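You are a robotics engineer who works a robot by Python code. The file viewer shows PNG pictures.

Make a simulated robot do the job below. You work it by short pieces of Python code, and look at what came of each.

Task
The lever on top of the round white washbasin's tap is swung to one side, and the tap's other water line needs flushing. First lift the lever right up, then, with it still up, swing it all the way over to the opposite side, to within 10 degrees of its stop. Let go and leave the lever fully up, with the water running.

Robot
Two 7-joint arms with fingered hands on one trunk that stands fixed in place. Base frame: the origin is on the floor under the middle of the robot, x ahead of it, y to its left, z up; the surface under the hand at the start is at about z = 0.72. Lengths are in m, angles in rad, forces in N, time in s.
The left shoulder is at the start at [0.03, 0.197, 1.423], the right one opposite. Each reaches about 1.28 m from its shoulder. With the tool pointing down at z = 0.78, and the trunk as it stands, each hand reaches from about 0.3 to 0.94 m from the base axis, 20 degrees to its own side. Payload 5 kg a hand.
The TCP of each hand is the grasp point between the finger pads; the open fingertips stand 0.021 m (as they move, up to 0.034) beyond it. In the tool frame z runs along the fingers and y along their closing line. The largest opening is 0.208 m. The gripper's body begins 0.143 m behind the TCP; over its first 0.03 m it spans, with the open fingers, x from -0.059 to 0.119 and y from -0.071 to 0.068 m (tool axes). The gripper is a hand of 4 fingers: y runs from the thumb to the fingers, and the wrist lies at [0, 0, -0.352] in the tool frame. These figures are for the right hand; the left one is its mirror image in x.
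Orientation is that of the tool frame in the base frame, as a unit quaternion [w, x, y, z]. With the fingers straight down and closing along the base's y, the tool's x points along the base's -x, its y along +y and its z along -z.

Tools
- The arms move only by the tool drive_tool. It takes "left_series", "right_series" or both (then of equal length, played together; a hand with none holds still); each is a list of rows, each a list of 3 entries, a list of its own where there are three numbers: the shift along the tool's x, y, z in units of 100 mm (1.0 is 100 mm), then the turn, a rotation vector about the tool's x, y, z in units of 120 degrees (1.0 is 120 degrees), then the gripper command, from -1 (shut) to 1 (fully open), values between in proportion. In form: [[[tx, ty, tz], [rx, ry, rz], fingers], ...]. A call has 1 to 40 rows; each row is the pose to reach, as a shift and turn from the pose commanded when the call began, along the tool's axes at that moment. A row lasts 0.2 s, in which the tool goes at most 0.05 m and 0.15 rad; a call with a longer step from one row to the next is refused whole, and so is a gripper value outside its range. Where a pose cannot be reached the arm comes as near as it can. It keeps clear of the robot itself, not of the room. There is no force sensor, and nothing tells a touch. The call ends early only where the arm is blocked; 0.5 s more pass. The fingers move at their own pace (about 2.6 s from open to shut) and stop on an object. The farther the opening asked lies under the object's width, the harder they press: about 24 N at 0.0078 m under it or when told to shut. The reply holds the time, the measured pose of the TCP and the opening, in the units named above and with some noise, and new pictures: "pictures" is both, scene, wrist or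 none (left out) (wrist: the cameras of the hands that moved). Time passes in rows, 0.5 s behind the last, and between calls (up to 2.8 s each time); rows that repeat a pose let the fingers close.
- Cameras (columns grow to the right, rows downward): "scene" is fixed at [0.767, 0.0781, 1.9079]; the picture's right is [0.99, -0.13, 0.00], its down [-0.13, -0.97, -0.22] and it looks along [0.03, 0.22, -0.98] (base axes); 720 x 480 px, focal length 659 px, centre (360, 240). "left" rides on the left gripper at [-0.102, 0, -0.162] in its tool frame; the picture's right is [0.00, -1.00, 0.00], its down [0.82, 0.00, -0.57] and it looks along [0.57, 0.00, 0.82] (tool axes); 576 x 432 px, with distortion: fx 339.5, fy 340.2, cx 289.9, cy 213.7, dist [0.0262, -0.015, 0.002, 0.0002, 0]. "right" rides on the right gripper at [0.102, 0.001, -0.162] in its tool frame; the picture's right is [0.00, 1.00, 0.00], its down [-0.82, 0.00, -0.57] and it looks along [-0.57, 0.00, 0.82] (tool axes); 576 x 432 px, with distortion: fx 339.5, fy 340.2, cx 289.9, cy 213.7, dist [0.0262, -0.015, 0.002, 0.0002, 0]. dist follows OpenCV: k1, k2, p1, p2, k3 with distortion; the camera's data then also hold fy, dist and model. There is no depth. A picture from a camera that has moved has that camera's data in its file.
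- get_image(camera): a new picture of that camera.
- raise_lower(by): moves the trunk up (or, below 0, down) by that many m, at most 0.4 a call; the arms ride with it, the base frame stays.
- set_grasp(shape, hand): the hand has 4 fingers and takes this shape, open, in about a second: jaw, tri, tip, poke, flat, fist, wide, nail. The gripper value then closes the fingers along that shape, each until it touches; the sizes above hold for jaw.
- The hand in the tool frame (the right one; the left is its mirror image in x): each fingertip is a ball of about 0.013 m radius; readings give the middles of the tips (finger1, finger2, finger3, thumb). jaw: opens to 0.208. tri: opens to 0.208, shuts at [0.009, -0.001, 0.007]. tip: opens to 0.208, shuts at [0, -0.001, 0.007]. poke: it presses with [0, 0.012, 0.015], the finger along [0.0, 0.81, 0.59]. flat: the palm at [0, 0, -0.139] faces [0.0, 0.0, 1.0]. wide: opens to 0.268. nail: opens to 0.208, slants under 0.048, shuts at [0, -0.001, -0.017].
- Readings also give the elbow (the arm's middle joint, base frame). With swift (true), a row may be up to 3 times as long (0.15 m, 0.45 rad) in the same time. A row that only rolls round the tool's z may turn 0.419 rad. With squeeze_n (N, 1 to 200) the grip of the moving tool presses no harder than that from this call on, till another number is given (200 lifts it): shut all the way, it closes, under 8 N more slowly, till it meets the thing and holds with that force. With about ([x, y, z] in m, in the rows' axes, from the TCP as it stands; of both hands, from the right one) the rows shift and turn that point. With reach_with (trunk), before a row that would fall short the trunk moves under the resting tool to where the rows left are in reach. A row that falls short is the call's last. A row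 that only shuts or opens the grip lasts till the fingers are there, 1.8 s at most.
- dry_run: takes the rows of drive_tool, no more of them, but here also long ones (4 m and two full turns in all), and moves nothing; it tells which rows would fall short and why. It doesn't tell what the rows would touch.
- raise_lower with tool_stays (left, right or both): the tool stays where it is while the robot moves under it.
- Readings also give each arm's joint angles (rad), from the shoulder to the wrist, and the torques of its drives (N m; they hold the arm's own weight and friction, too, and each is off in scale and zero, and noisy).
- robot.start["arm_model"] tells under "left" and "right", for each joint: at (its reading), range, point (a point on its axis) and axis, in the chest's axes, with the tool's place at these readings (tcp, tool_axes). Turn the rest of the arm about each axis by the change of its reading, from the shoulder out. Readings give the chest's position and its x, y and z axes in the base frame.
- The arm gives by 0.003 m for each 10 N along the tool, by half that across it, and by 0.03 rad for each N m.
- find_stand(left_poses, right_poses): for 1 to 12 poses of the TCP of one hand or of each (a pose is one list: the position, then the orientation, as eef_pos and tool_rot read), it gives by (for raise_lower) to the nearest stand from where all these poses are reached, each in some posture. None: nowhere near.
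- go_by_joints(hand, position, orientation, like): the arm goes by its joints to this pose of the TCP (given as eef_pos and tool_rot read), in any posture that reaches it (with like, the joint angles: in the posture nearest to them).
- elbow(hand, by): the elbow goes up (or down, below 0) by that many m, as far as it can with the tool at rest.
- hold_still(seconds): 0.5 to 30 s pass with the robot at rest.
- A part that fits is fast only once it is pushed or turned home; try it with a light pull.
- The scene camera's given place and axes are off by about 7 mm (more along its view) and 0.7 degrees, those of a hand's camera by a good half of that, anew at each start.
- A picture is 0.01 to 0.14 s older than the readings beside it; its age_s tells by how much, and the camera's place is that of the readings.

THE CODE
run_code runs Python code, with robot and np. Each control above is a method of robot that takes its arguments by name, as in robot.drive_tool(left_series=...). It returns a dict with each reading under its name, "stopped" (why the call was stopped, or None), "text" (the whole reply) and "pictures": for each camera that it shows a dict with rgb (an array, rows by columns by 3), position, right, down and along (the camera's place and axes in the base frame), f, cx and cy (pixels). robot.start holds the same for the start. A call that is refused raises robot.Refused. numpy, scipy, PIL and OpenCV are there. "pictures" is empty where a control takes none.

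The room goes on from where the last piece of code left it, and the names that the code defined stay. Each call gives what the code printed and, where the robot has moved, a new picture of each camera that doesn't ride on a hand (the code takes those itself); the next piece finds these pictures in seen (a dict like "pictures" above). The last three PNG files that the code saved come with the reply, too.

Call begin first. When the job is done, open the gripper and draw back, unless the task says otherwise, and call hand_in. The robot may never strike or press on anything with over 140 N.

Request:
begin()

```text
The code runs in /workdir/runs/start0.
time_s: 0.0
left_eef_pos: [0.5942, 0.4185, 1.1939]
left_tool_rot: [-0.001, 0.0, 1.0, 0.0]
left_opening: 0.2077
left_shape: jaw
left_fingertips: [[-0.037, 0.1172, 0.0078], [-0.0005, 0.117, 0.0082], [0.0375, 0.117, 0.0082], [0.0, -0.1197, 0.0059]]
left_joint angles: [0.122, 0.36, -0.199, 1.878, -0.358, 0.833, 1.497]
left_joint torques: [-14.42, -40.05, 6.77, -15.06, -0.06, 0.07, 0.18]
left_elbow: [0.2359, 0.3797, 1.8162]
right_eef_pos: [0.7155, -0.1558, 1.1309]
right_tool_rot: [-0.001, 0.0, 1.0, 0.0]
right_opening: 0.2078
right_shape: jaw
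right_fingertips: [[0.0368, 0.1158, 0.0089], [0.0004, 0.116, 0.0091], [-0.0369, 0.1161, 0.0094], [0.0004, -0.1191, 0.0059]]
right_joint angles: [0.094, 0.723, 0.255, 1.663, -0.667, 0.925, -1.018]
right_joint torques: [-17.17, -41.35, 8.04, -15.15, -0.01, -0.01, -0.27]
right_elbow: [0.3779, -0.3317, 1.725]
trunk travel left (down, up): [-0.275, 0.215]
chest position: [0.006, 0.0011, 1.4201]
chest axes: [[1.0, 0.0, -0.004], [0.0, 1.0, -0.0008], [0.004, 0.0008, 1.0]]
at 0 s; pictures: scene
```

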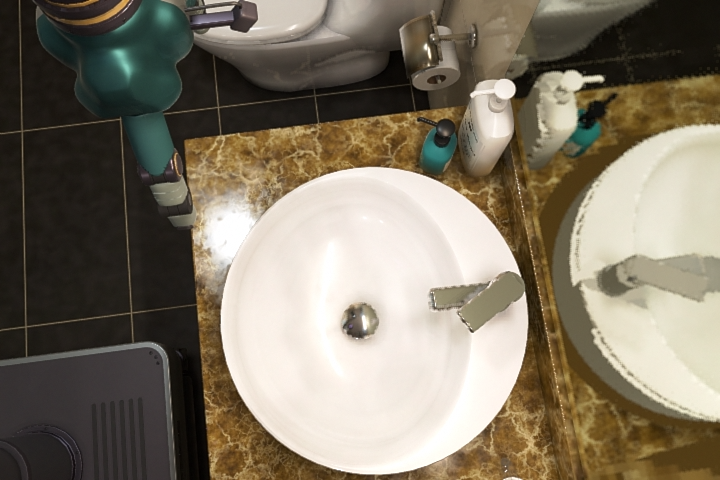

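```python
from PIL import Image
import json
print(robot.start.keys())
print(robot.start['arm_model'])
def save(p,name,scale=1):
    im=Image.fromarray(np.asarray(p['rgb']).astype(np.uint8))
    if scale!=1: im=im.resize((int(im.width*scale),int(im.height*scale)),Image.LANCZOS)
    im.save(name)
P={}
for c in ['scene','left','right']:
    r=robot.get_image(camera=c)
    p=r['pictures'][c]; P[c]=p
    print(c,{k:v for k,v in p.items() if k!='rgb'})
    save(p,c+'.png',1.5)
print(r['text'])
```

```text
dict_keys(['stopped', 'text', 'time_s', 'left_eef_pos', 'left_tool_rot', 'left_opening', 'left_shape', 'left_fingertips', 'left_joint angles', 'left_joint torques', 'left_elbow', 'right_eef_pos', 'right_tool_rot', 'right_opening', 'right_shape', 'right_fingertips', 'right_joint angles', 'right_joint torques', 'right_elbow', 'trunk travel left (down, up)', 'chest position', 'chest axes', 'pictures', 'arm_model'])
{'left': {'at': [0.12182, 0.35989, -0.19914, 1.87832, -0.35849, 0.83182, 1.49819], 'range': [[-2.25147, 2.25147], [-1.46608, 2.05949], [-2.56563, 2.56563], [0.03491, 2.56563], [-2.86234, 2.86234], [-2.00713, 2.00713], [-3.00197, 3.00197]], 'point': [[0.025, 0.1349, -0.1653], [0.0243, 0.1958, 0.002], [0.074, 0.2475, 0.1263], [0.2282, 0.3756, 0.398], [0.3588, 0.4002, 0.3336], [0.5816, 0.4165, 0.1329], [0.5821, 0.4165, 0.0629]], 'axis': [[-0.0038, 0.3422, 0.9396], [-0.1201, 0.9327, -0.3401], [-0.3461, -0.3605, -0.8662], [-0.3018, 0.917, -0.261], [-0.7419, -0.054, 0.6683], [-0.0726, 0.9974, 0.0], [-0.007, -0.0005, 1.0]], 'slides': [False, False, False, False, False, False, False], 'tcp': [0.5841, 0.4166, -0.2193], 'tool_axes': [[-1.0, 0.0, -0.007], [0.0, 1.0, 0.0005], [0.007, 0.0005, -1.0]]}, 'right': {'at': [0.09407, 0.72326, 0.25552, 1.66347, -0.66637, 0.92537, -1.01805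], 'range': [[-2.25147, 2.25147], [-1.46608, 2.05949], [-2.56563, 2.56563], [0.03491, 2.56563], [-2.86234, 2.86234], [-2.00713, 2.00713], [-3.00197, 3.00197]], 'point': [[0.025, -0.1368, -0.1655], [0.0243, -0.198, 0.0017], [0.1185, -0.2433, 0.1], [0.3705, -0.3322, 0.3064], [0.4983, -0.2849, 0.2494], [0.7037, -0.1588, 0.0703], [0.7041, -0.1587, 0.0003]], 'axis': [[0.0038, 0.3436, -0.9391], [0.0926, 0.935, 0.3425], [0.6562, -0.316, 0.6853], [-0.0997, 0.8638, 0.4938], [0.684, 0.4199, -0.5965], [-0.5251, 0.851, -0.003], [0.0069, 0.0007, -1.0]], 'slides': [False, False, False, False, False, False, False], 'tcp': [0.7061, -0.1585, -0.2819], 'tool_axes': [[-1.0, -0.0001, -0.0069], [-0.0001, 1.0, 0.0007], [0.0069, 0.0007, -1.0]]}}
scene {'position': array([0.767 , 0.0781, 1.9079]), 'right': array([ 0.9911, -0.1332,  0.    ]), 'down': array([-0.13  , -0.9672, -0.2183]), 'along': array([ 0.0291,  0.2163, -0.9759]), 'f': 659.4, 'cx': 360.0, 'cy': 240.0, 'age_s': 0.018}
left {'position': array([0.6954, 0.4198, 1.3548]), 'right': array([ 0.0055, -1.    ,  0.001 ]), 'down': array([-0.8201, -0.0039,  0.5722]), 'along': array([-0.5722, -0.004 , -0.8201]), 'f': 339.5, 'cx': 289.9, 'cy': 213.7, 'fy': 340.2, 'dist': array([ 0.0262, -0.015 ,  0.002 ,  0.0002,  0.    ]), 'model': 'radial', 'age_s': 0.038}
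right {'position': array([ 0.6127, -0.1551,  1.2929]), 'right': array([ 4.8e-03,  1.0e+00, -2.0e-04]), 'down': array([ 0.8208, -0.0038,  0.5712]), 'along': array([ 0.5711, -0.0029, -0.8208]), 'f': 339.5, 'cx': 289.9, 'cy': 213.7, 'fy': 340.2, 'dist': array([ 0.0262, -0.015 ,  0.002 ,  0.0002,  0.    ]), 'model': 'radial', 'age_s': 0.018}
taken
at 0 s; pictures: scene.png, left.png, right.png
```

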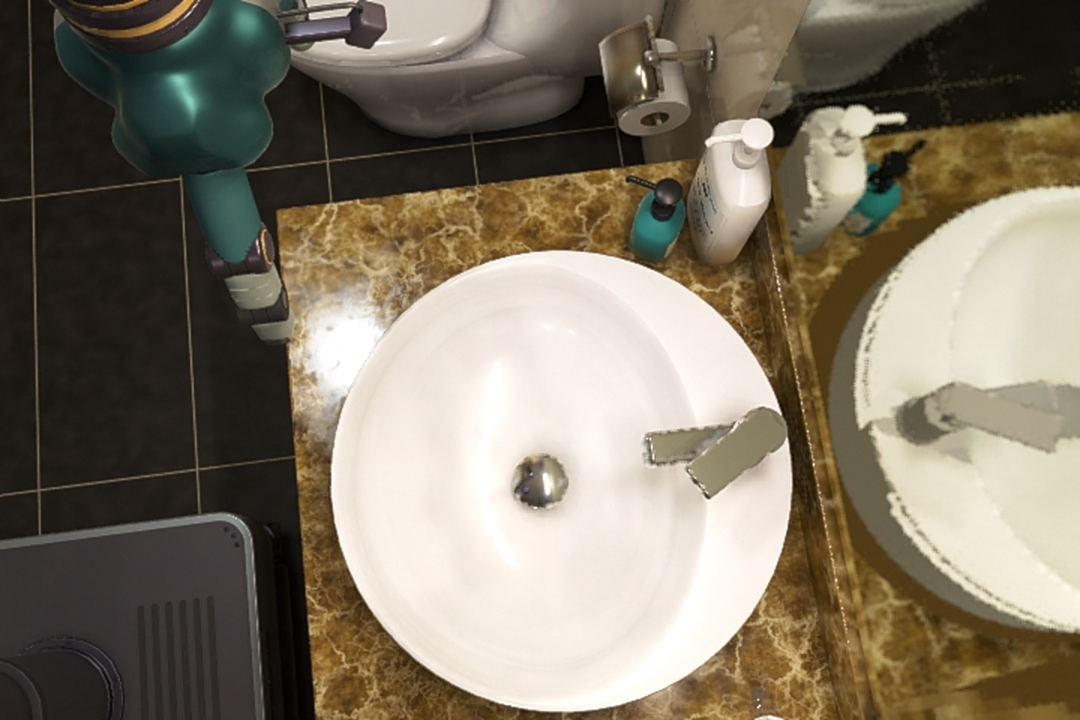

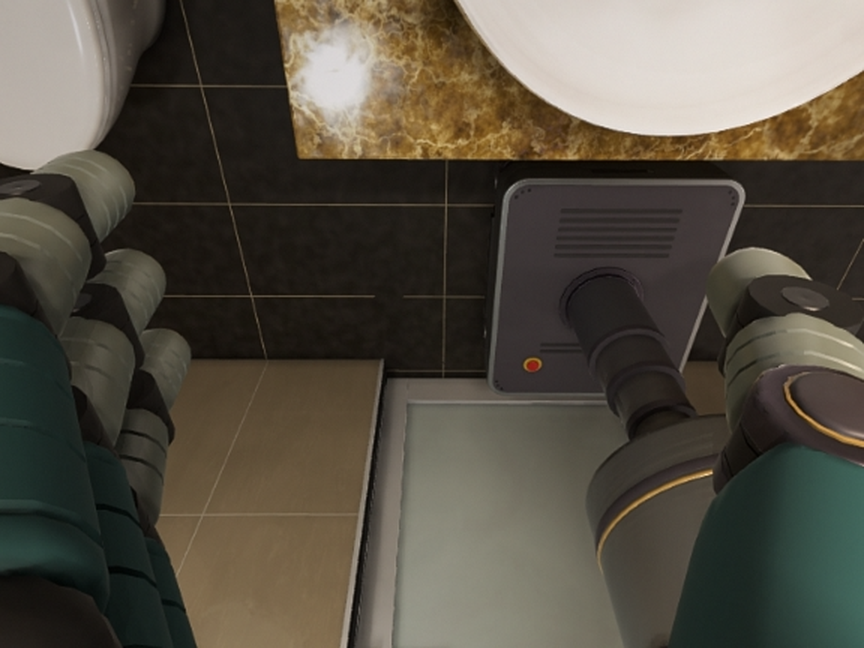

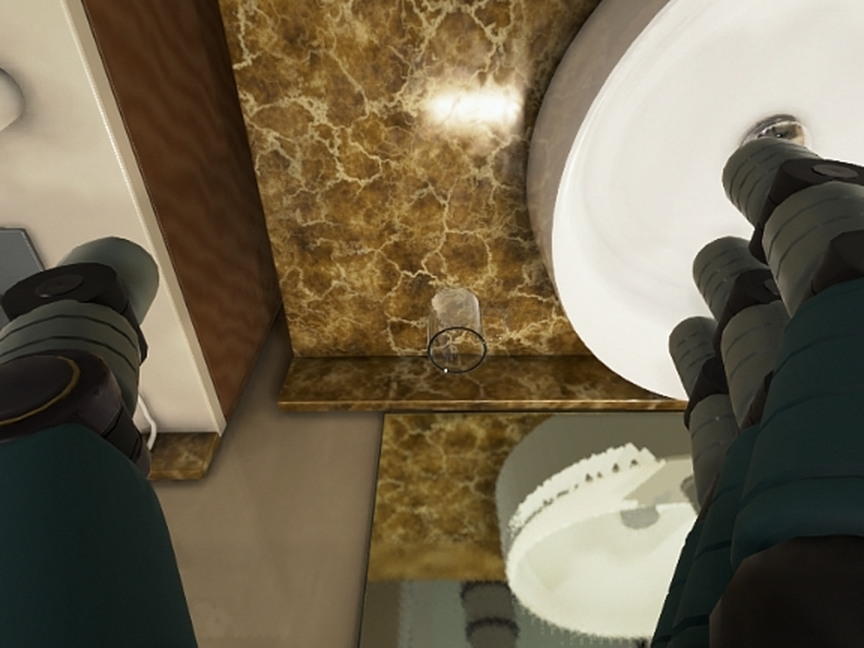

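```python
import cv2
from scipy.spatial.transform import Rotation as Rot
def crop(p,box,name,s=5):
    im=Image.fromarray(np.asarray(p['rgb']).astype(np.uint8)).crop(box)
    im=im.resize((im.width*s,im.height*s),Image.BICUBIC); im.save(name)
crop(P['scene'],(410,240,570,360),'c.png',6)
def ray(p,u,v):
    if 'dist' in p:
        K=np.array([[p['f'],0,p['cx']],[0,p['fy'],p['cy']],[0,0,1]])
        x,y=cv2.undistortPoints(np.array([[[u,v]]],float),K,np.array(p['dist']))[0,0]
    else: x,y=(u-p['cx'])/p['f'],(v-p['cy'])/p['f']
    d=p['along']+x*p['right']+y*p['down']; return np.array(p['position']),d/np.linalg.norm(d)
def atz(p,u,v,z):
    o,d=ray(p,u,v); return o+d*(z-o[2])/d[2]
def proj(p,X):
    X=np.atleast_2d(X)-p['position']; c=np.c_[X@p['right'],X@p['down'],X@p['along']]
    if 'dist' in p:
        K=np.array([[p['f'],0,p['cx']],[0,p['fy'],p['cy']],[0,0,1]])
        return cv2.projectPoints(c,np.zeros(3),np.zeros(3),K,np.array(p['dist']))[0][:,0]
    return np.c_[p['cx']+p['f']*c[:,0]/c[:,2],p['cy']+p['f']*c[:,1]/c[:,2]]
def tri(obs):
    A=np.zeros((3,3));b=np.zeros(3);rs=[]
    for p,u,v in obs:
        o,d=ray(p,u,v);M=np.eye(3)-np.outer(d,d);A+=M;b+=M@o;rs.append((o,M))
    X=np.linalg.solve(A,b); return X,[round(float(np.linalg.norm(M@(X-o))),4) for o,M in rs]
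def q2R(q): return Rot.from_quat([q[1],q[2],q[3],q[0]])
def R2q(R):
    q=R.as_quat(); return [float(q[3]),float(q[0]),float(q[1]),float(q[2])]
for z in (0.72,0.85,0.95,1.0):
    print(z,[atz(P['scene'],u,v,z).round(3) for u,v in [(510,286),(465,322),(432,299),(359,321),(185,140),(222,320)]])
print(atz(P['left'],199,106,0.72))
print(tri([(P['scene'],185,140),(P['left'],199,106)]))
print(tri([(P['scene'],359,321),(P['right'],517,92)]))
print(atz(P['right'],303,203,0.72),atz(P['right'],196,237,0.72))
```

```text
0.72 [array([1.061, 0.22 , 0.72 ]), array([0.969, 0.167, 0.72 ]), array([0.917, 0.216, 0.72 ]), array([0.781, 0.194, 0.72 ]), array([0.497, 0.58 , 0.72 ]), array([0.537, 0.228, 0.72 ])]
0.85 [array([1.029, 0.205, 0.85 ]), array([0.947, 0.157, 0.85 ]), array([0.901, 0.201, 0.85 ]), array([0.779, 0.181, 0.85 ]), array([0.527, 0.525, 0.85 ]), array([0.562, 0.212, 0.85 ])]
0.95 [array([1.004, 0.193, 0.95 ]), array([0.93, 0.15, 0.95]), array([0.888, 0.189, 0.95 ]), array([0.778, 0.171, 0.95 ]), array([0.549, 0.483, 0.95 ]), array([0.582, 0.199, 0.95 ])]
1.0 [array([0.992, 0.187, 1.   ]), array([0.922, 0.146, 1.   ]), array([0.882, 0.183, 1.   ]), array([0.778, 0.167, 1.   ]), array([0.561, 0.462, 1.   ]), array([0.591, 0.193, 1.   ])]
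[0.49602798 0.58737176 0.72      ]
(array([0.48805921, 0.5945645 , 0.68846459]), [0.0021, 0.0021])
(array([0.77228179, 0.19552803, 0.74355231]), [0.0091, 0.0091])
[ 0.98526203 -0.13064319  0.72      ] [ 1.07123648 -0.35966433  0.72      ]
at 0 s; pictures: c.png
```

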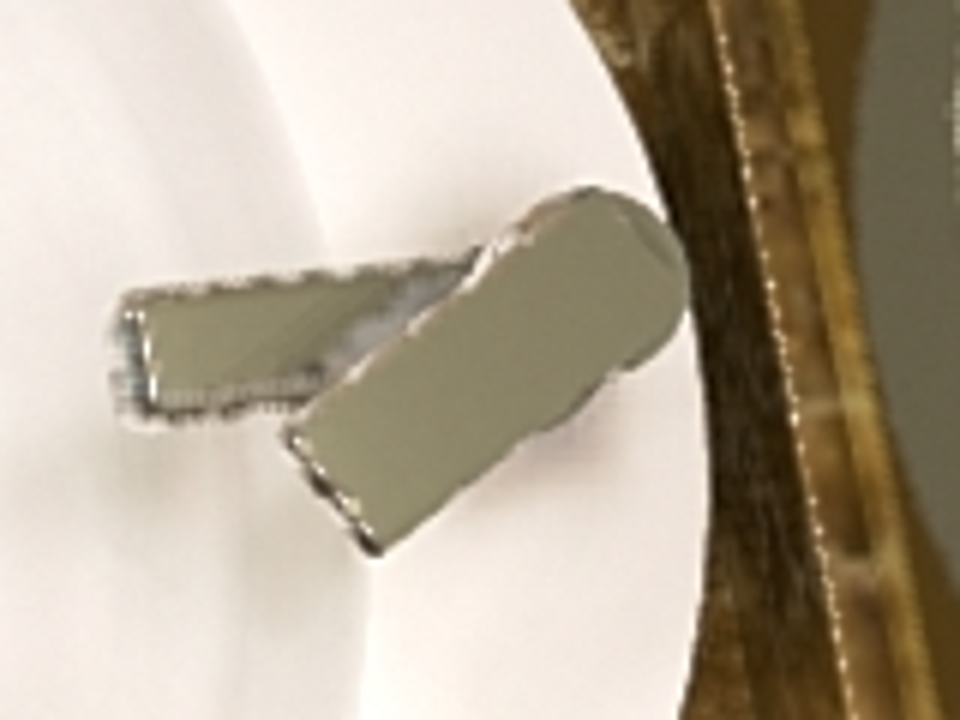

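```python
S=robot.start
cmd={h:[np.array(S[h+'_eef_pos']),q2R(S[h+'_tool_rot'])] for h in ('left','right')}
grip={'left':1.0,'right':1.0}
last=dict(S)
def show(r,h):
    print('t',r['time_s'],'stopped',r['stopped'],'pos',np.round(r[h+'_eef_pos'],4),'err mm',np.round((np.array(r[h+'_eef_pos'])-cmd[h][0])*1000,1),
      'roterr deg',np.round(np.degrees((q2R(r[h+'_tool_rot'])*cmd[h][1].inv()).as_rotvec()),1),'open',r[h+'_opening'])
    print('  q',r[h+'_joint angles'],'tq',r[h+'_joint torques'],'elbow',r[h+'_elbow'])
def rows_for(h,poses,g):
    p0,R0=cmd[h]; rows=[]
    for i,(p,R) in enumerate(poses):
        t=R0.inv().apply(np.array(p)-p0)/0.1; rv=(R0.inv()*R).as_rotvec()/np.radians(120)
        rows.append([t.tolist(),rv.tolist(),float(g[i] if hasattr(g,'__len__') else g)])
    return rows
def interp(a,b,step=0.03,astep=0.1):
    (p0,R0),(p1,R1)=a,b; rv=(R0.inv()*R1).as_rotvec()
    n=max(1,int(np.ceil(max(np.linalg.norm(np.array(p1)-p0)/step,np.linalg.norm(rv)/astep))))
    return [(p0+(np.array(p1)-p0)*i/n,R0*Rot.from_rotvec(rv*i/n)) for i in range(1,n+1)]
def play(h,poses,g=None,pictures='none',**kw):
    global last
    if g is None: g=grip[h]
    r=robot.drive_tool(**{h+'_series':rows_for(h,poses,g)},pictures=pictures,**kw)
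    grip[h]=g[-1] if hasattr(g,'__len__') else g
    cmd[h]=[np.array(poses[-1][0]),poses[-1][1]]; last=r
    show(r,h)
    if r['stopped']: print(r['text'])
    return r
def goto(h,p,R=None,g=None,step=0.03,astep=0.1,**kw):
    if R is None: R=cmd[h][1]
    return play(h,interp(cmd[h],(np.array(p,float),R),step,astep),g,**kw)
def dry(h,poses):
    r=robot.dry_run(**{h+'_series':rows_for(h,poses,grip[h])}); print(r['text']); return r
def pic(c,name=None,s=1.5):
    p=robot.get_image(camera=c)['pictures'][c]
    if name: save(p,name,s)
    return p
Rd=q2R([0,0,1,0])
r=goto('right',[0.68,0.08,1.16],Rot.from_euler('z',15,degrees=True)*Rd)
print(r['text'])
A1=pic('right','a.png',2)
```

```text
t 3.1 stopped None pos [0.6779 0.0799 1.1625] err mm [-2.1 -0.1  2.5] roterr deg [-0.1 -0.  -0.2] open 0.2078
  q [-0.199, 0.845, 0.33, 1.592, -0.679, 1.016, -0.941] tq [-17.67, -41.64, 9.22, -15.56, 0.2, -0.18, -0.3] elbow [0.4026, -0.2115, 1.723]
time_s: 3.1
left_eef_pos: [0.5942, 0.4187, 1.194]
left_tool_rot: [-0.001, 0.0, 1.0, 0.0]
left_opening: 0.2077
left_shape: jaw
left_fingertips: [[-0.037, 0.1172, 0.0078], [-0.0005, 0.117, 0.0082], [0.0375, 0.117, 0.0082], [0.0, -0.1197, 0.0059]]
left_joint angles: [0.12, 0.361, -0.199, 1.876, -0.358, 0.834, 1.499]
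left_joint torques: [-15.16, -40.28, 6.85, -14.9, -0.1, -0.04, 0.18]
left_elbow: [0.2359, 0.3797, 1.8162]
right_eef_pos: [0.6779, 0.0799, 1.1625]
right_tool_rot: [0.0, -0.129, 0.992, -0.001]
right_opening: 0.2078
right_shape: jaw
right_fingertips: [[0.0368, 0.1158, 0.0089], [0.0004, 0.116, 0.0091], [-0.0369, 0.1161, 0.0094], [0.0004, -0.1191, 0.0059]]
right_joint angles: [-0.199, 0.845, 0.33, 1.592, -0.679, 1.016, -0.941]
right_joint torques: [-17.67, -41.64, 9.22, -15.56, 0.2, -0.18, -0.3]
right_elbow: [0.4026, -0.2115, 1.723]
right joints allow a turn about the tool's z of: [5.236, -2.269]
trunk travel left (down, up): [-0.275, 0.215]
chest position: [0.0054, 0.0021, 1.421]
chest axes: [[1.0, 0.0001, -0.0039], [-0.0001, 1.0, -0.0014], [0.0039, 0.0014, 1.0]]
at 3 s; pictures: scene, a.png
```

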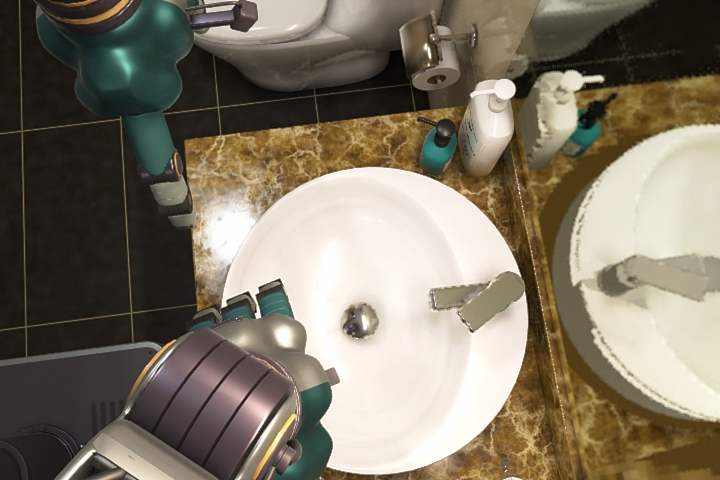

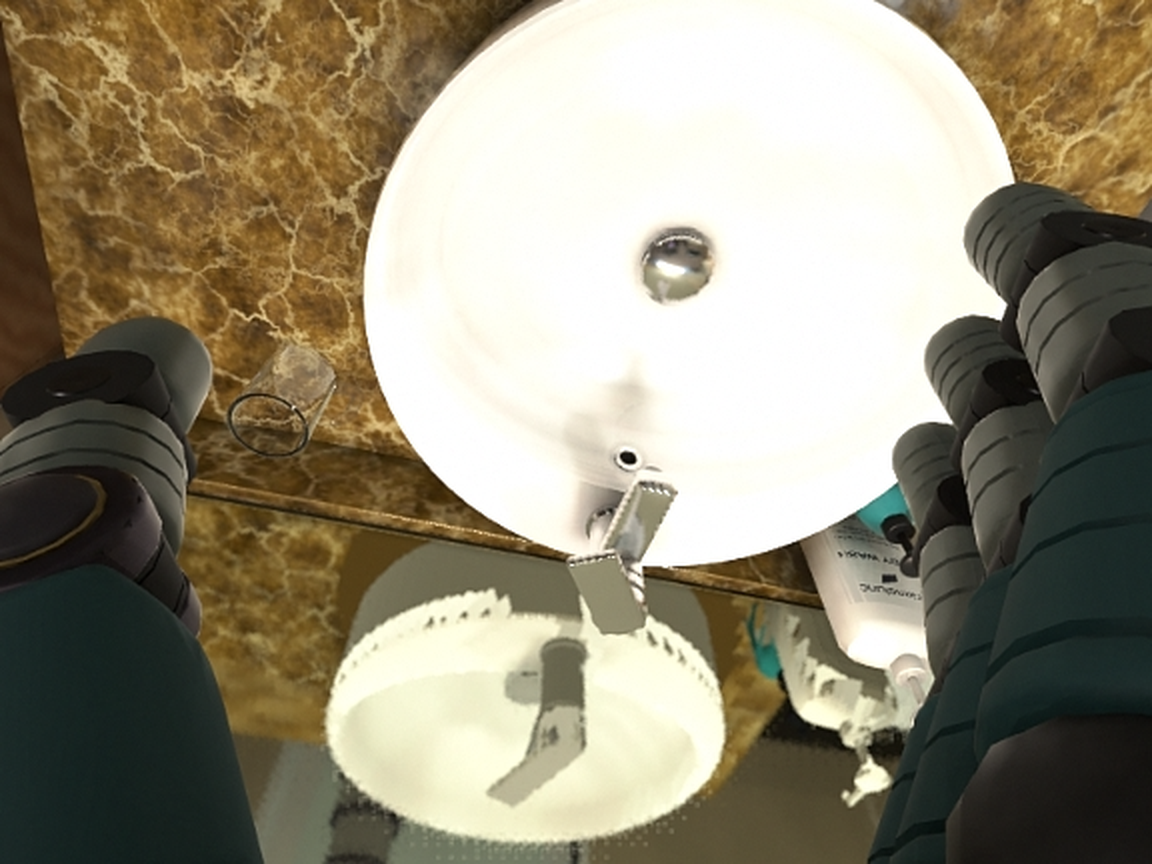

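```python
crop(A1,(260,215,360,335),'c.png',8)
sc=P['scene']
def c2(u,v): return (410+u/6-0.5,240+v/6-0.5)
print('corner +y',tri([(sc,*c2(287,432)),(A1,615/2,553/2)]))
print('corner -y',tri([(sc,*c2(378,552)),(A1,570/2,561/2)]))
print('spout +y',tri([(sc,*c2(130,300)),(A1,675/2,490/2)]))
print('spout -y',tri([(sc,*c2(145,415)),(A1,640/2,482/2)]))
print('drain',tri([(sc,359.5,321),(A1,677/2,264/2)]))
print('back',tri([(sc,*c2(660,215)),(A1,622/2,633/2)]))
print({k:v for k,v in A1.items() if k!='rgb'})
```

```text
corner +y (array([0.91749568, 0.16691748, 0.97046069]), [0.0029, 0.0029])
corner -y (array([0.9342056 , 0.13682745, 0.96995153]), [0.0035, 0.0035])
spout +y (array([0.89208872, 0.21025414, 0.91629699]), [0.0031, 0.0031])
spout -y (array([0.89136548, 0.18126402, 0.91624451]), [0.0033, 0.0033])
drain (array([0.78027942, 0.19531356, 0.73264796]), [0.0031, 0.0031])
back (array([1.01972174, 0.20614281, 0.95442011]), [0.0004, 0.0004])
{'position': array([0.5785, 0.0556, 1.3242]), 'right': array([-0.2525,  0.9676, -0.0017]), 'down': array([0.7947, 0.2083, 0.5701]), 'along': array([ 0.552 ,  0.1427, -0.8215]), 'f': 339.5, 'cx': 289.9, 'cy': 213.7, 'fy': 340.2, 'dist': array([ 0.0262, -0.015 ,  0.002 ,  0.0002,  0.    ]), 'model': 'radial', 'age_s': 0.03}
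at 3 s; pictures: c.png
```

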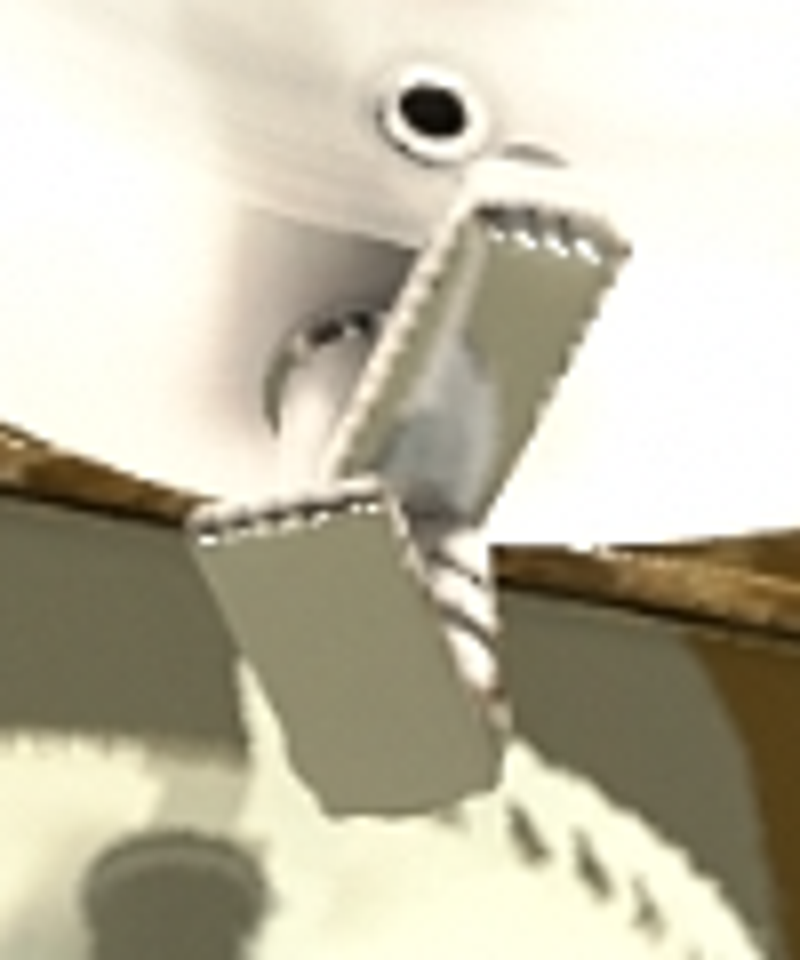

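```python
def ori(yaw,pitch,roll=0):
    return Rot.from_euler('z',yaw,degrees=True)*Rot.from_euler('y',-pitch,degrees=True)*Rd*Rot.from_euler('z',roll,degrees=True)
pth=interp(cmd['right'],(np.array([0.78,0.03,1.05]),ori(35,45)))
dry('right',pth)
r=play('right',pth)
A2=pic('right')
def savef(p,name,box=None,s=2):
    im=Image.fromarray(np.asarray(p['rgb']).astype(np.uint8))
    if box: im=im.crop(box)
    im=im.resize((int(im.width*s),int(im.height*s)),Image.BICUBIC).rotate(180); im.save(name)
savef(A2,'a.png')
```

```text
every row is in reach
right fingertips at the last pose, as now bent (base frame): [[0.696, 0.112, 1.02], [0.717, 0.127, 1.046], [0.739, 0.142, 1.072], [0.85, -0.067, 1.049]]
t 6.6 stopped None pos [0.7797 0.0288 1.0517] err mm [-0.3 -1.2  1.7] roterr deg [ 0.   0.  -0.1] open 0.2078
  q [-0.698, 1.082, -0.771, 2.032, -0.787, -0.738, -0.963] tq [-16.8, -37.67, -5.39, -9.86, 1.78, -4.84, -0.13] elbow [0.3836, -0.0224, 1.6986]
at 7 s; pictures: scene, a.png
```

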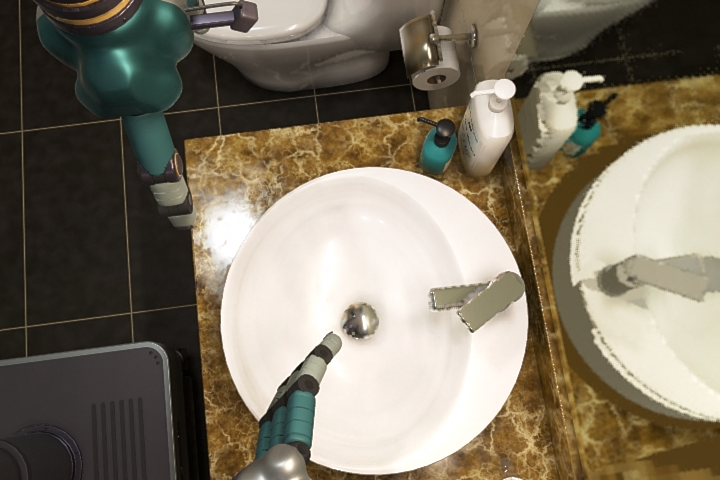

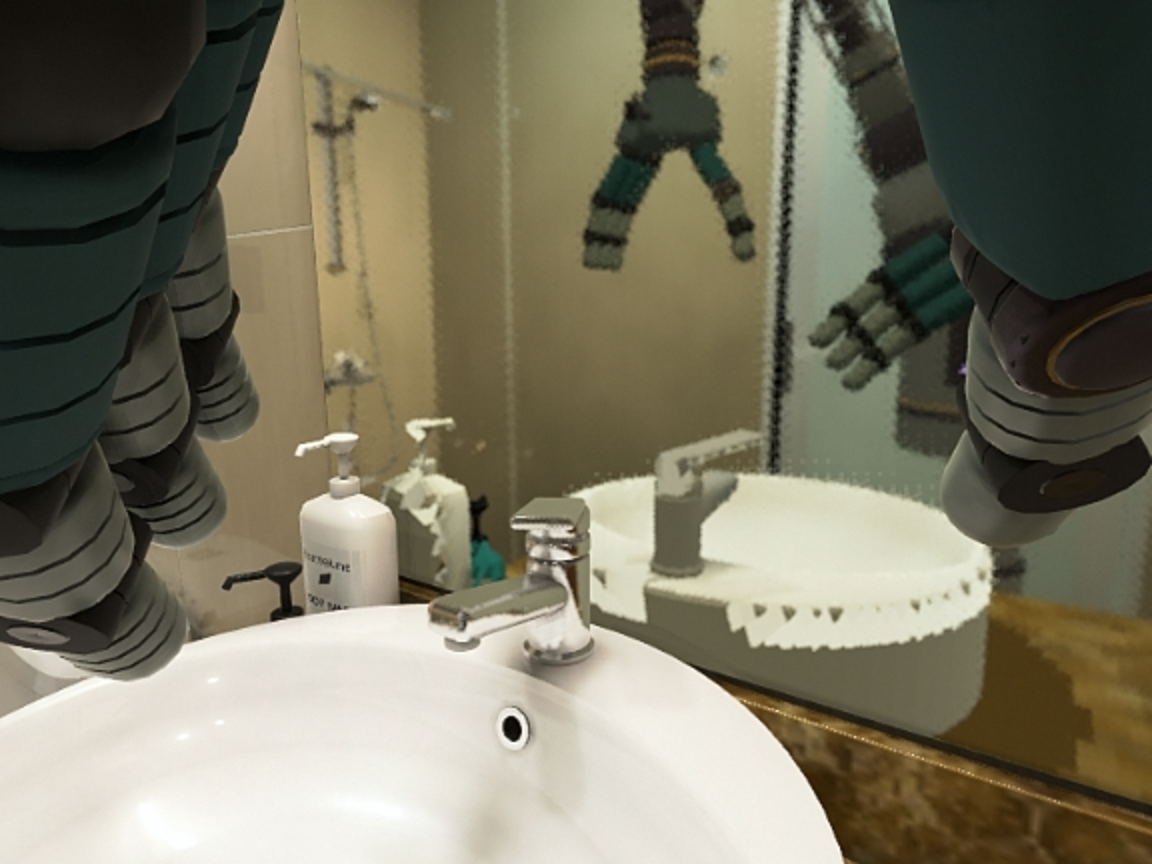

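```python
pth=interp(cmd['right'],(np.array([0.87,0.04,0.98]),ori(68,52)))
d=dry('right',pth)
if 'every row' in d['text']:
    r=play('right',pth)
    A3=pic('right')
    savef(A3,'a.png')
```

```text
every row is in reach
right fingertips at the last pose, as now bent (base frame): [[0.754, 0.067, 0.949], [0.763, 0.088, 0.978], [0.771, 0.109, 1.007], [0.981, -0.002, 0.979]]
t 8.3 stopped None pos [0.8692 0.0365 0.9801] err mm [-0.8 -3.5  0.1] roterr deg [0.1 0.3 0.4] open 0.2078
  q [-0.305, 1.333, -0.733, 1.384, -1.422, -1.096, -0.841] tq [-22.56, -48.11, -4.37, -13.79, 2.92, -4.9, 0.35] elbow [0.4899, -0.1203, 1.5382]
at 8 s; pictures: scene, a.png
```

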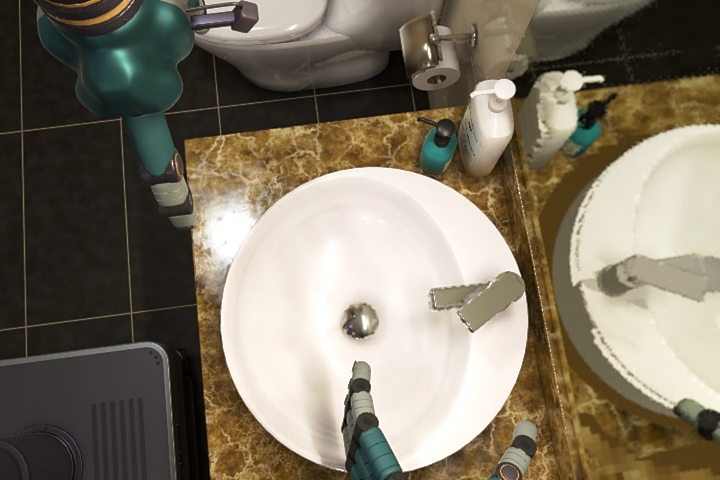

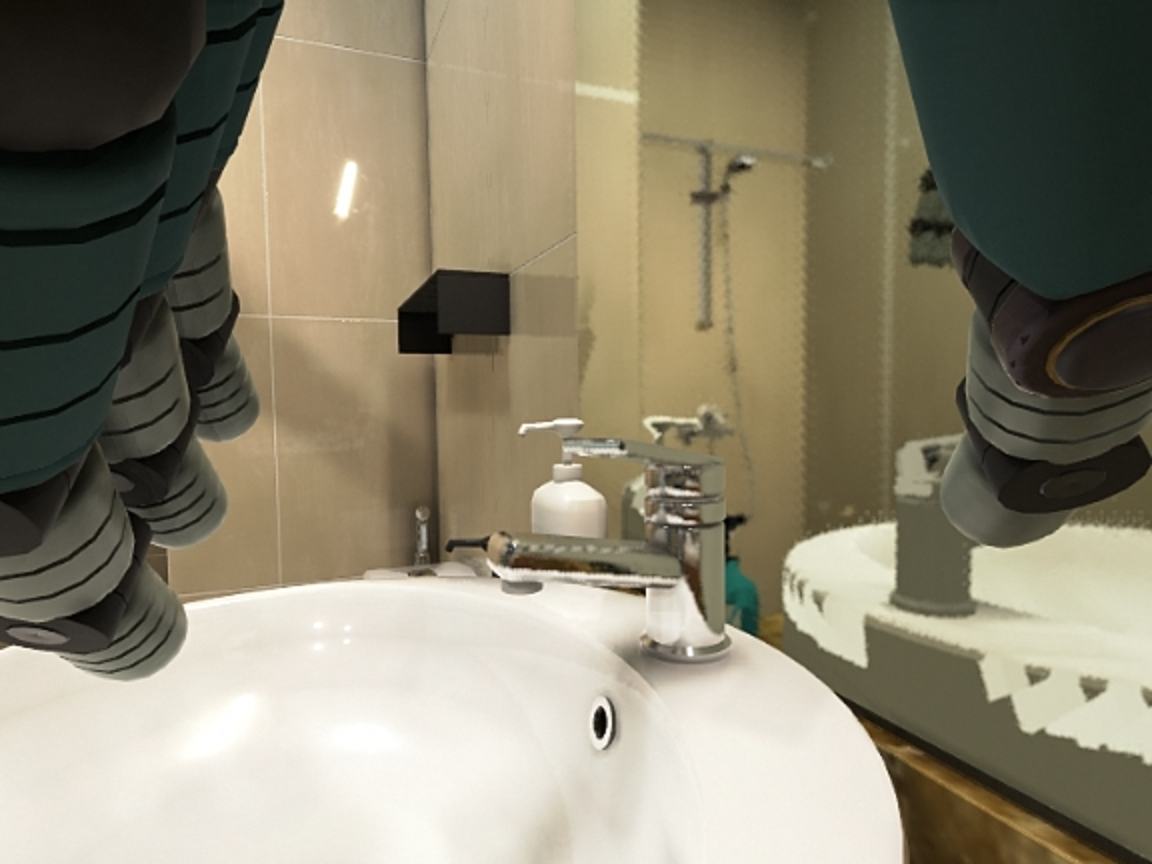

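```python
def gridcrop(p,box,name,s=8,flip=False,marks=None,lines=None,step=10):
    from PIL import ImageDraw
    im=Image.fromarray(np.asarray(p['rgb']).astype(np.uint8)).crop(box)
    W,H=im.width*s,im.height*s
    im=im.resize((W,H),Image.BICUBIC)
    if flip: im=im.rotate(180)
    d=ImageDraw.Draw(im)
    def T(u,v):
        x,y=(u-box[0]+0.5)*s,(v-box[1]+0.5)*s
        return (W-x,H-y) if flip else (x,y)
    for u in range((box[0]//step+1)*step,box[2],step):
        x,_=T(u,0); d.line([(x,0),(x,8)],fill=(255,0,0)); d.text((x+2,8),str(u),fill=(255,0,0))
    for v in range((box[1]//step+1)*step,box[3],step):
        _,y=T(0,v); d.line([(0,y),(8,y)],fill=(255,0,0)); d.text((10,y-5),str(v),fill=(255,0,0))
    if marks is not None:
        for u,v in proj(p,np.array(marks)):
            x,y=T(u,v); d.ellipse([x-3,y-3,x+3,y+3],outline=(0,0,255))
    if lines is not None:
        for L in lines:
            d.line([T(u,v) for u,v in proj(p,np.array(L))],fill=(0,255,0))
    im.save(name)
gridcrop(A3,(200,90,345,230),'a.png',7,True)
gridcrop(A2,(265,90,375,200),'b.png',8,True)
print({k:v for k,v in A3.items() if k!='rgb'})
```

```text
{'position': array([ 0.7971, -0.1374,  0.9984]), 'right': array([-0.9285,  0.3712,  0.0078]), 'down': array([0.028 , 0.0492, 0.9984]), 'along': array([ 0.3702,  0.9272, -0.056 ]), 'f': 339.5, 'cx': 289.9, 'cy': 213.7, 'fy': 340.2, 'dist': array([ 0.0262, -0.015 ,  0.002 ,  0.0002,  0.    ]), 'model': 'radial', 'age_s': 0.038}
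at 8 s; pictures: a.png, b.png
```

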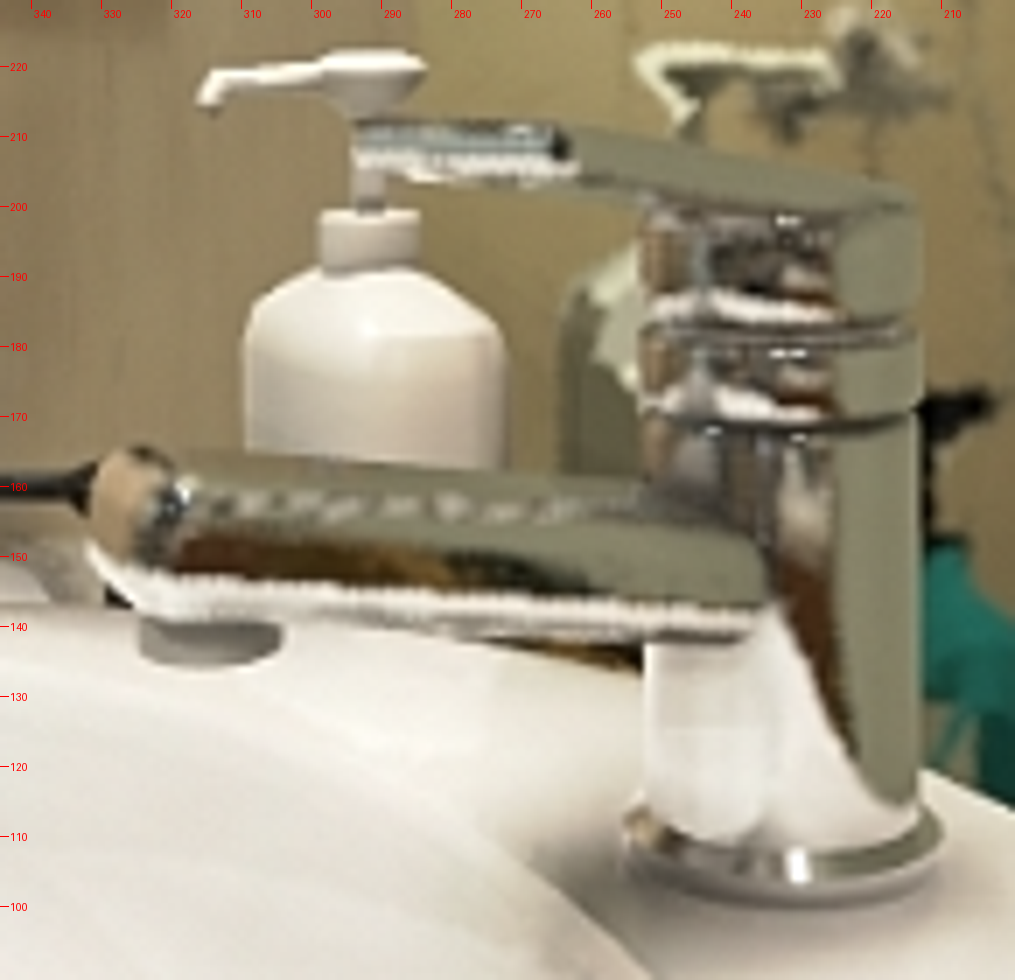

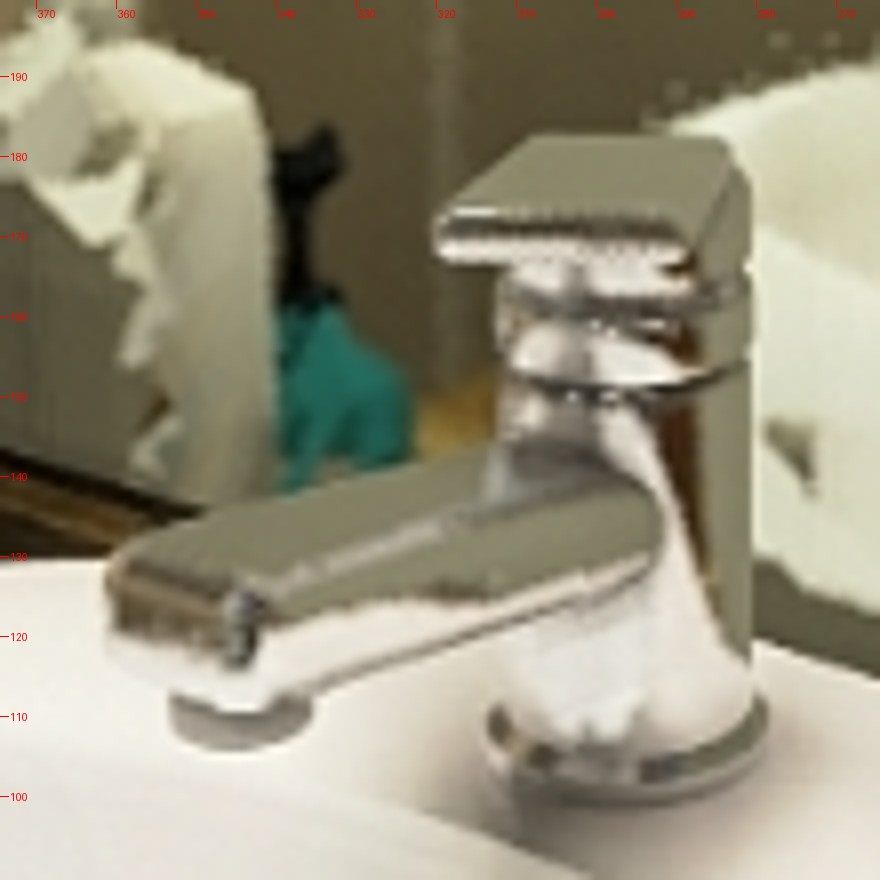

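```python
np.set_printoptions(precision=4,suppress=True)
cp=tri([(A3,293.5,208.5),(A2,320,170),(A1,307,275.8)]);print('corner+',cp)
cm=tri([(A3,264,208),(A2,288,169.5),(A1,283.3,279.5)]);print('corner-',cm)
print('aer',tri([(A3,314.5,137),(A2,344.5,109)]))
print('ring',tri([(A3,232.7,171.5),(A2,296.5,155)]))
print('base',tri([(A3,232.7,108),(A2,296.2,108)]))
print('hole',tri([(A1,313.5,228.5),(A2,319,67.5),(A3,274.5,70.5)]))
ax=tri([(A3,232.7,171.5),(A2,296.5,155)])[0]
tip=(cp[0]+cm[0])/2; v=tip-ax; print(tip,np.hypot(*v[:2]),np.degrees(np.arctan2(-v[1],-v[0])),np.linalg.norm(cp[0]-cm[0]))
for vv in (203,200,183,171):
    o,d=ray(A3,232.7,vv); print(vv,o+d*np.hypot(*(ax-o)[:2])/np.hypot(*d[:2]))
print(proj(sc,[cp[0],cm[0]]),c2(287,432),c2(378,552))
```

```text
corner+ (array([0.914 , 0.1671, 0.9742]), [0.0013, 0.0004, 0.0015])
corner- (array([0.9299, 0.1349, 0.975 ]), [0.0013, 0.0017, 0.0026])
aer (array([0.9009, 0.1952, 0.8979]), [0.0017, 0.0017])
ring (array([0.9976, 0.1932, 0.9272]), [0.0017, 0.0017])
base (array([0.9989, 0.1945, 0.854 ]), [0.001, 0.001])
hole (array([0.9438, 0.1943, 0.8186]), [0.0036, 0.001, 0.0035])
[0.9219 0.151  0.9746] 0.08667551783777751 29.15035890294029 0.03601494498501337
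203 [0.9982 0.1928 0.9644]
200 [0.9982 0.1928 0.9611]
183 [0.9983 0.1928 0.9418]
171 [0.9983 0.1928 0.9281]
[[454.3813 309.5679]
 [469.4345 330.7062]] (457.3333333333333, 311.5) (472.5, 331.5)
at 8 s; pictures: none, as the robot has not moved
```

```python
r=robot.set_grasp(shape='poke',hand='left'); print(r['text'])
L=pic('left','a.png')
pth=interp(cmd['left'],(np.array([0.70,0.30,1.12]),ori(0,55)))
d=dry('left',pth)
```

```text
time_s: 9.9
left_eef_pos: [0.594, 0.4185, 1.194]
left_tool_rot: [-0.001, 0.0, 1.0, 0.0]
left_opening: 0.0001
left_shape: poke
left_fingertips: [[-0.0367, 0.0148, -0.051], [0.0005, 0.0169, -0.0462], [0.0368, 0.0151, -0.0515], [-0.0004, 0.0064, 0.0077]]
left_joint angles: [0.119, 0.358, -0.201, 1.88, -0.36, 0.834, 1.499]
left_joint torques: [-14.84, -39.41, 6.96, -14.66, -0.02, -0.03, 0.15]
left_elbow: [0.2357, 0.3767, 1.8161]
right_eef_pos: [0.8693, 0.0365, 0.9805]
right_tool_rot: [0.365, -0.504, 0.744, 0.245]
right_opening: 0.2078
right_shape: jaw
right_fingertips: [[0.0372, 0.1163, 0.0087], [-0.0003, 0.1165, 0.0079], [-0.0371, 0.1165, 0.0081], [0.0004, -0.1191, 0.0059]]
right_joint angles: [-0.307, 1.332, -0.731, 1.391, -1.41, -1.091, -0.853]
right_joint torques: [-22.08, -47.74, -4.69, -13.81, 3.24, -4.69, 0.05]
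right_elbow: [0.4882, -0.1173, 1.5364]
trunk travel left (down, up): [-0.275, 0.215]
chest position: [0.0061, 0.0021, 1.4204]
chest axes: [[1.0, 0.0, -0.0044], [0.0, 1.0, -0.0012], [0.0044, 0.0012, 1.0]]
every row is in reach
left fingertips at the last pose, as now bent (base frame): [[0.678, 0.314, 1.182], [0.661, 0.316, 1.149], [0.635, 0.314, 1.122], [0.704, 0.306, 1.119]]
at 10 s; pictures: scene, a.png
```

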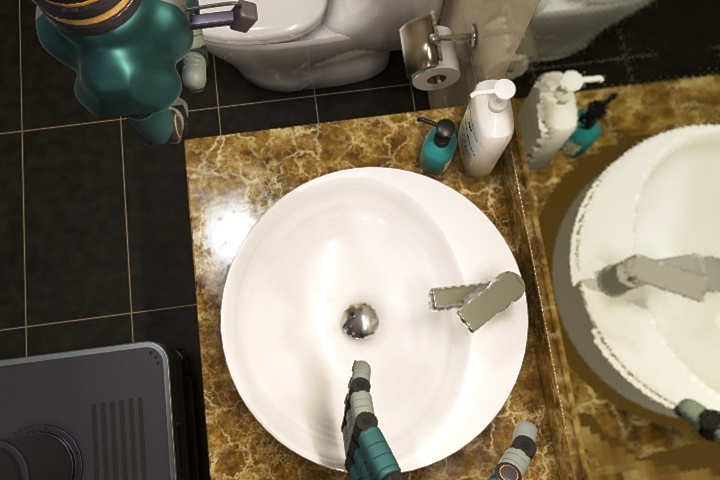

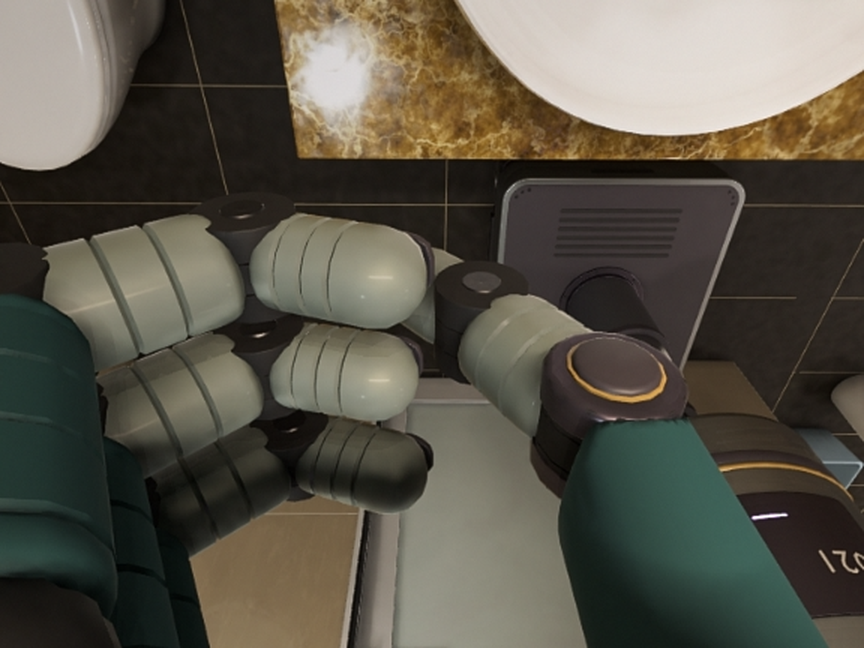

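```python
pth=interp(cmd['right'],(np.array([0.88,-0.07,0.995]),ori(78,52)))
d=dry('right',pth)
if 'every row' in d['text']:
    r=play('right',pth)
AX=np.array([0.998,0.194,0])
BALL=np.array([0,0.0064,0.0077])
def lev(phi,r,z,side=0):
    # phi>0: lever swung to robot's left (+y); side>0: toward +phi
    a=np.radians(phi); return AX+r*np.array([-np.cos(a),np.sin(a),0])+side*np.array([np.sin(a),np.cos(a),0])+[0,0,z]
def tcp(b,R): return np.array(b)-R.apply(BALL)
Rl=ori(10,48,90); print(Rl.as_matrix())
pre=(tcp([0.76,0.20,1.05],Rl),Rl)
pth=interp(cmd['left'],pre,0.04,0.12)
print(len(pth))
R2=ori(10,40,90);R3=ori(-30,45,90)
d=dry('left',pth+[(tcp(lev(-30,0.12,0.95),Rl),Rl),(tcp(lev(-30,0.07,0.95),Rl),Rl),(tcp(lev(-30,0.055,0.99),R2),R2),(tcp(lev(45,0.055,1.0,-0.03),R3),R3)])
print(d.keys())
```

```text
every row is in reach
right fingertips at the last pose, as now bent (base frame): [[0.761, -0.064, 0.964], [0.766, -0.041, 0.993], [0.77, -0.019, 1.022], [0.996, -0.092, 0.994]]
t 11.8 stopped None pos [ 0.8786 -0.0727  0.9982] err mm [-1.4 -2.7  3.2] roterr deg [-0.1 -0.1  0.1] open 0.2078
  q [-0.131, 1.363, -0.817, 1.127, -1.628, -1.326, -0.784] tq [-23.0, -49.69, -5.21, -14.35, 3.62, -4.62, 0.04] elbow [0.505, -0.1939, 1.4994]
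[[-0.1736  0.659   0.7319]
 [ 0.9848  0.1162  0.129 ]
 [ 0.      0.7431 -0.6691]]
14
every row is in reach
left fingertips at the last pose, as now bent (base frame): [[0.887, 0.196, 1.054], [0.906, 0.228, 1.054], [0.924, 0.26, 1.054], [0.931, 0.214, 1.0]]
dict_keys(['stopped', 'text', 'every row is in reach', 'left fingertips at the last pose, as now bent (base frame)', 'pictures'])
at 12 s; pictures: scene
```

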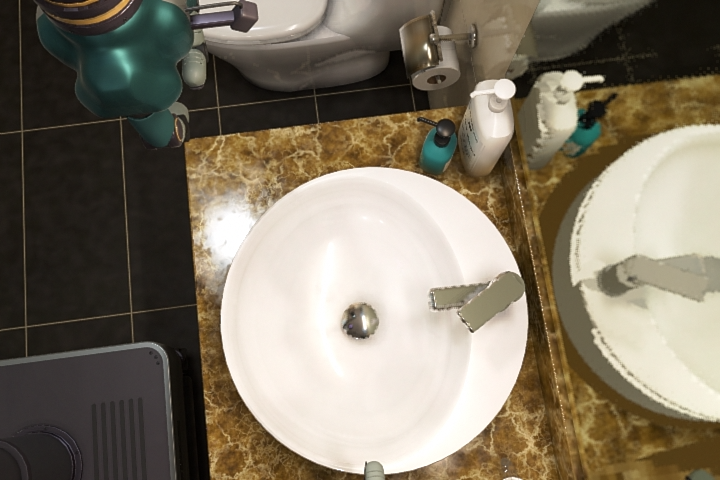

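```python
r=play('left',pth)
print(r['left_fingertips'])
r=goto('left',tcp([0.84,0.14,0.97],Rl),Rl,step=0.02)
def ball(r=None):
    r=r or last
    return np.array(r['left_eef_pos'])+q2R(r['left_tool_rot']).apply(r['left_fingertips'][3])
print(ball())
B1=pic('right'); gridcrop(B1,(150,100,450,330),'a.png',4,True,marks=[ball(),cp[0],cm[0]],step=20)
L1=pic('left','b.png')
```

```text
t 16.0 stopped None pos [0.7499 0.1962 1.0528] err mm [-0.2 -2.1  2.4] roterr deg [-0.2 -0.   0.1] open 0.0001
  q [-0.009, 0.806, -0.014, 2.251, -2.679, 0.871, 2.684] tq [-17.11, -43.96, 8.5, -6.21, -1.26, 3.76, 0.08] elbow [0.4056, 0.297, 1.706]
[[-0.0366, 0.0166, -0.0529], [0.0002, 0.018, -0.0527], [0.0372, 0.0173, -0.0529], [0.0002, 0.0, 0.0065]]
t 18.0 stopped None pos [0.8296 0.1366 0.9721] err mm [-0.5 -1.7  1.7] roterr deg [-0.1  0.1  0.2] open 0.0001
  q [0.045, 1.058, 0.11, 1.96, -2.583, 0.887, 2.534] tq [-19.24, -51.6, 11.3, -6.4, -1.71, 3.34, 0.2] elbow [0.4659, 0.2788, 1.6016]
[0.8343 0.1376 0.9677]
at 18 s; pictures: scene, a.png, b.png
```

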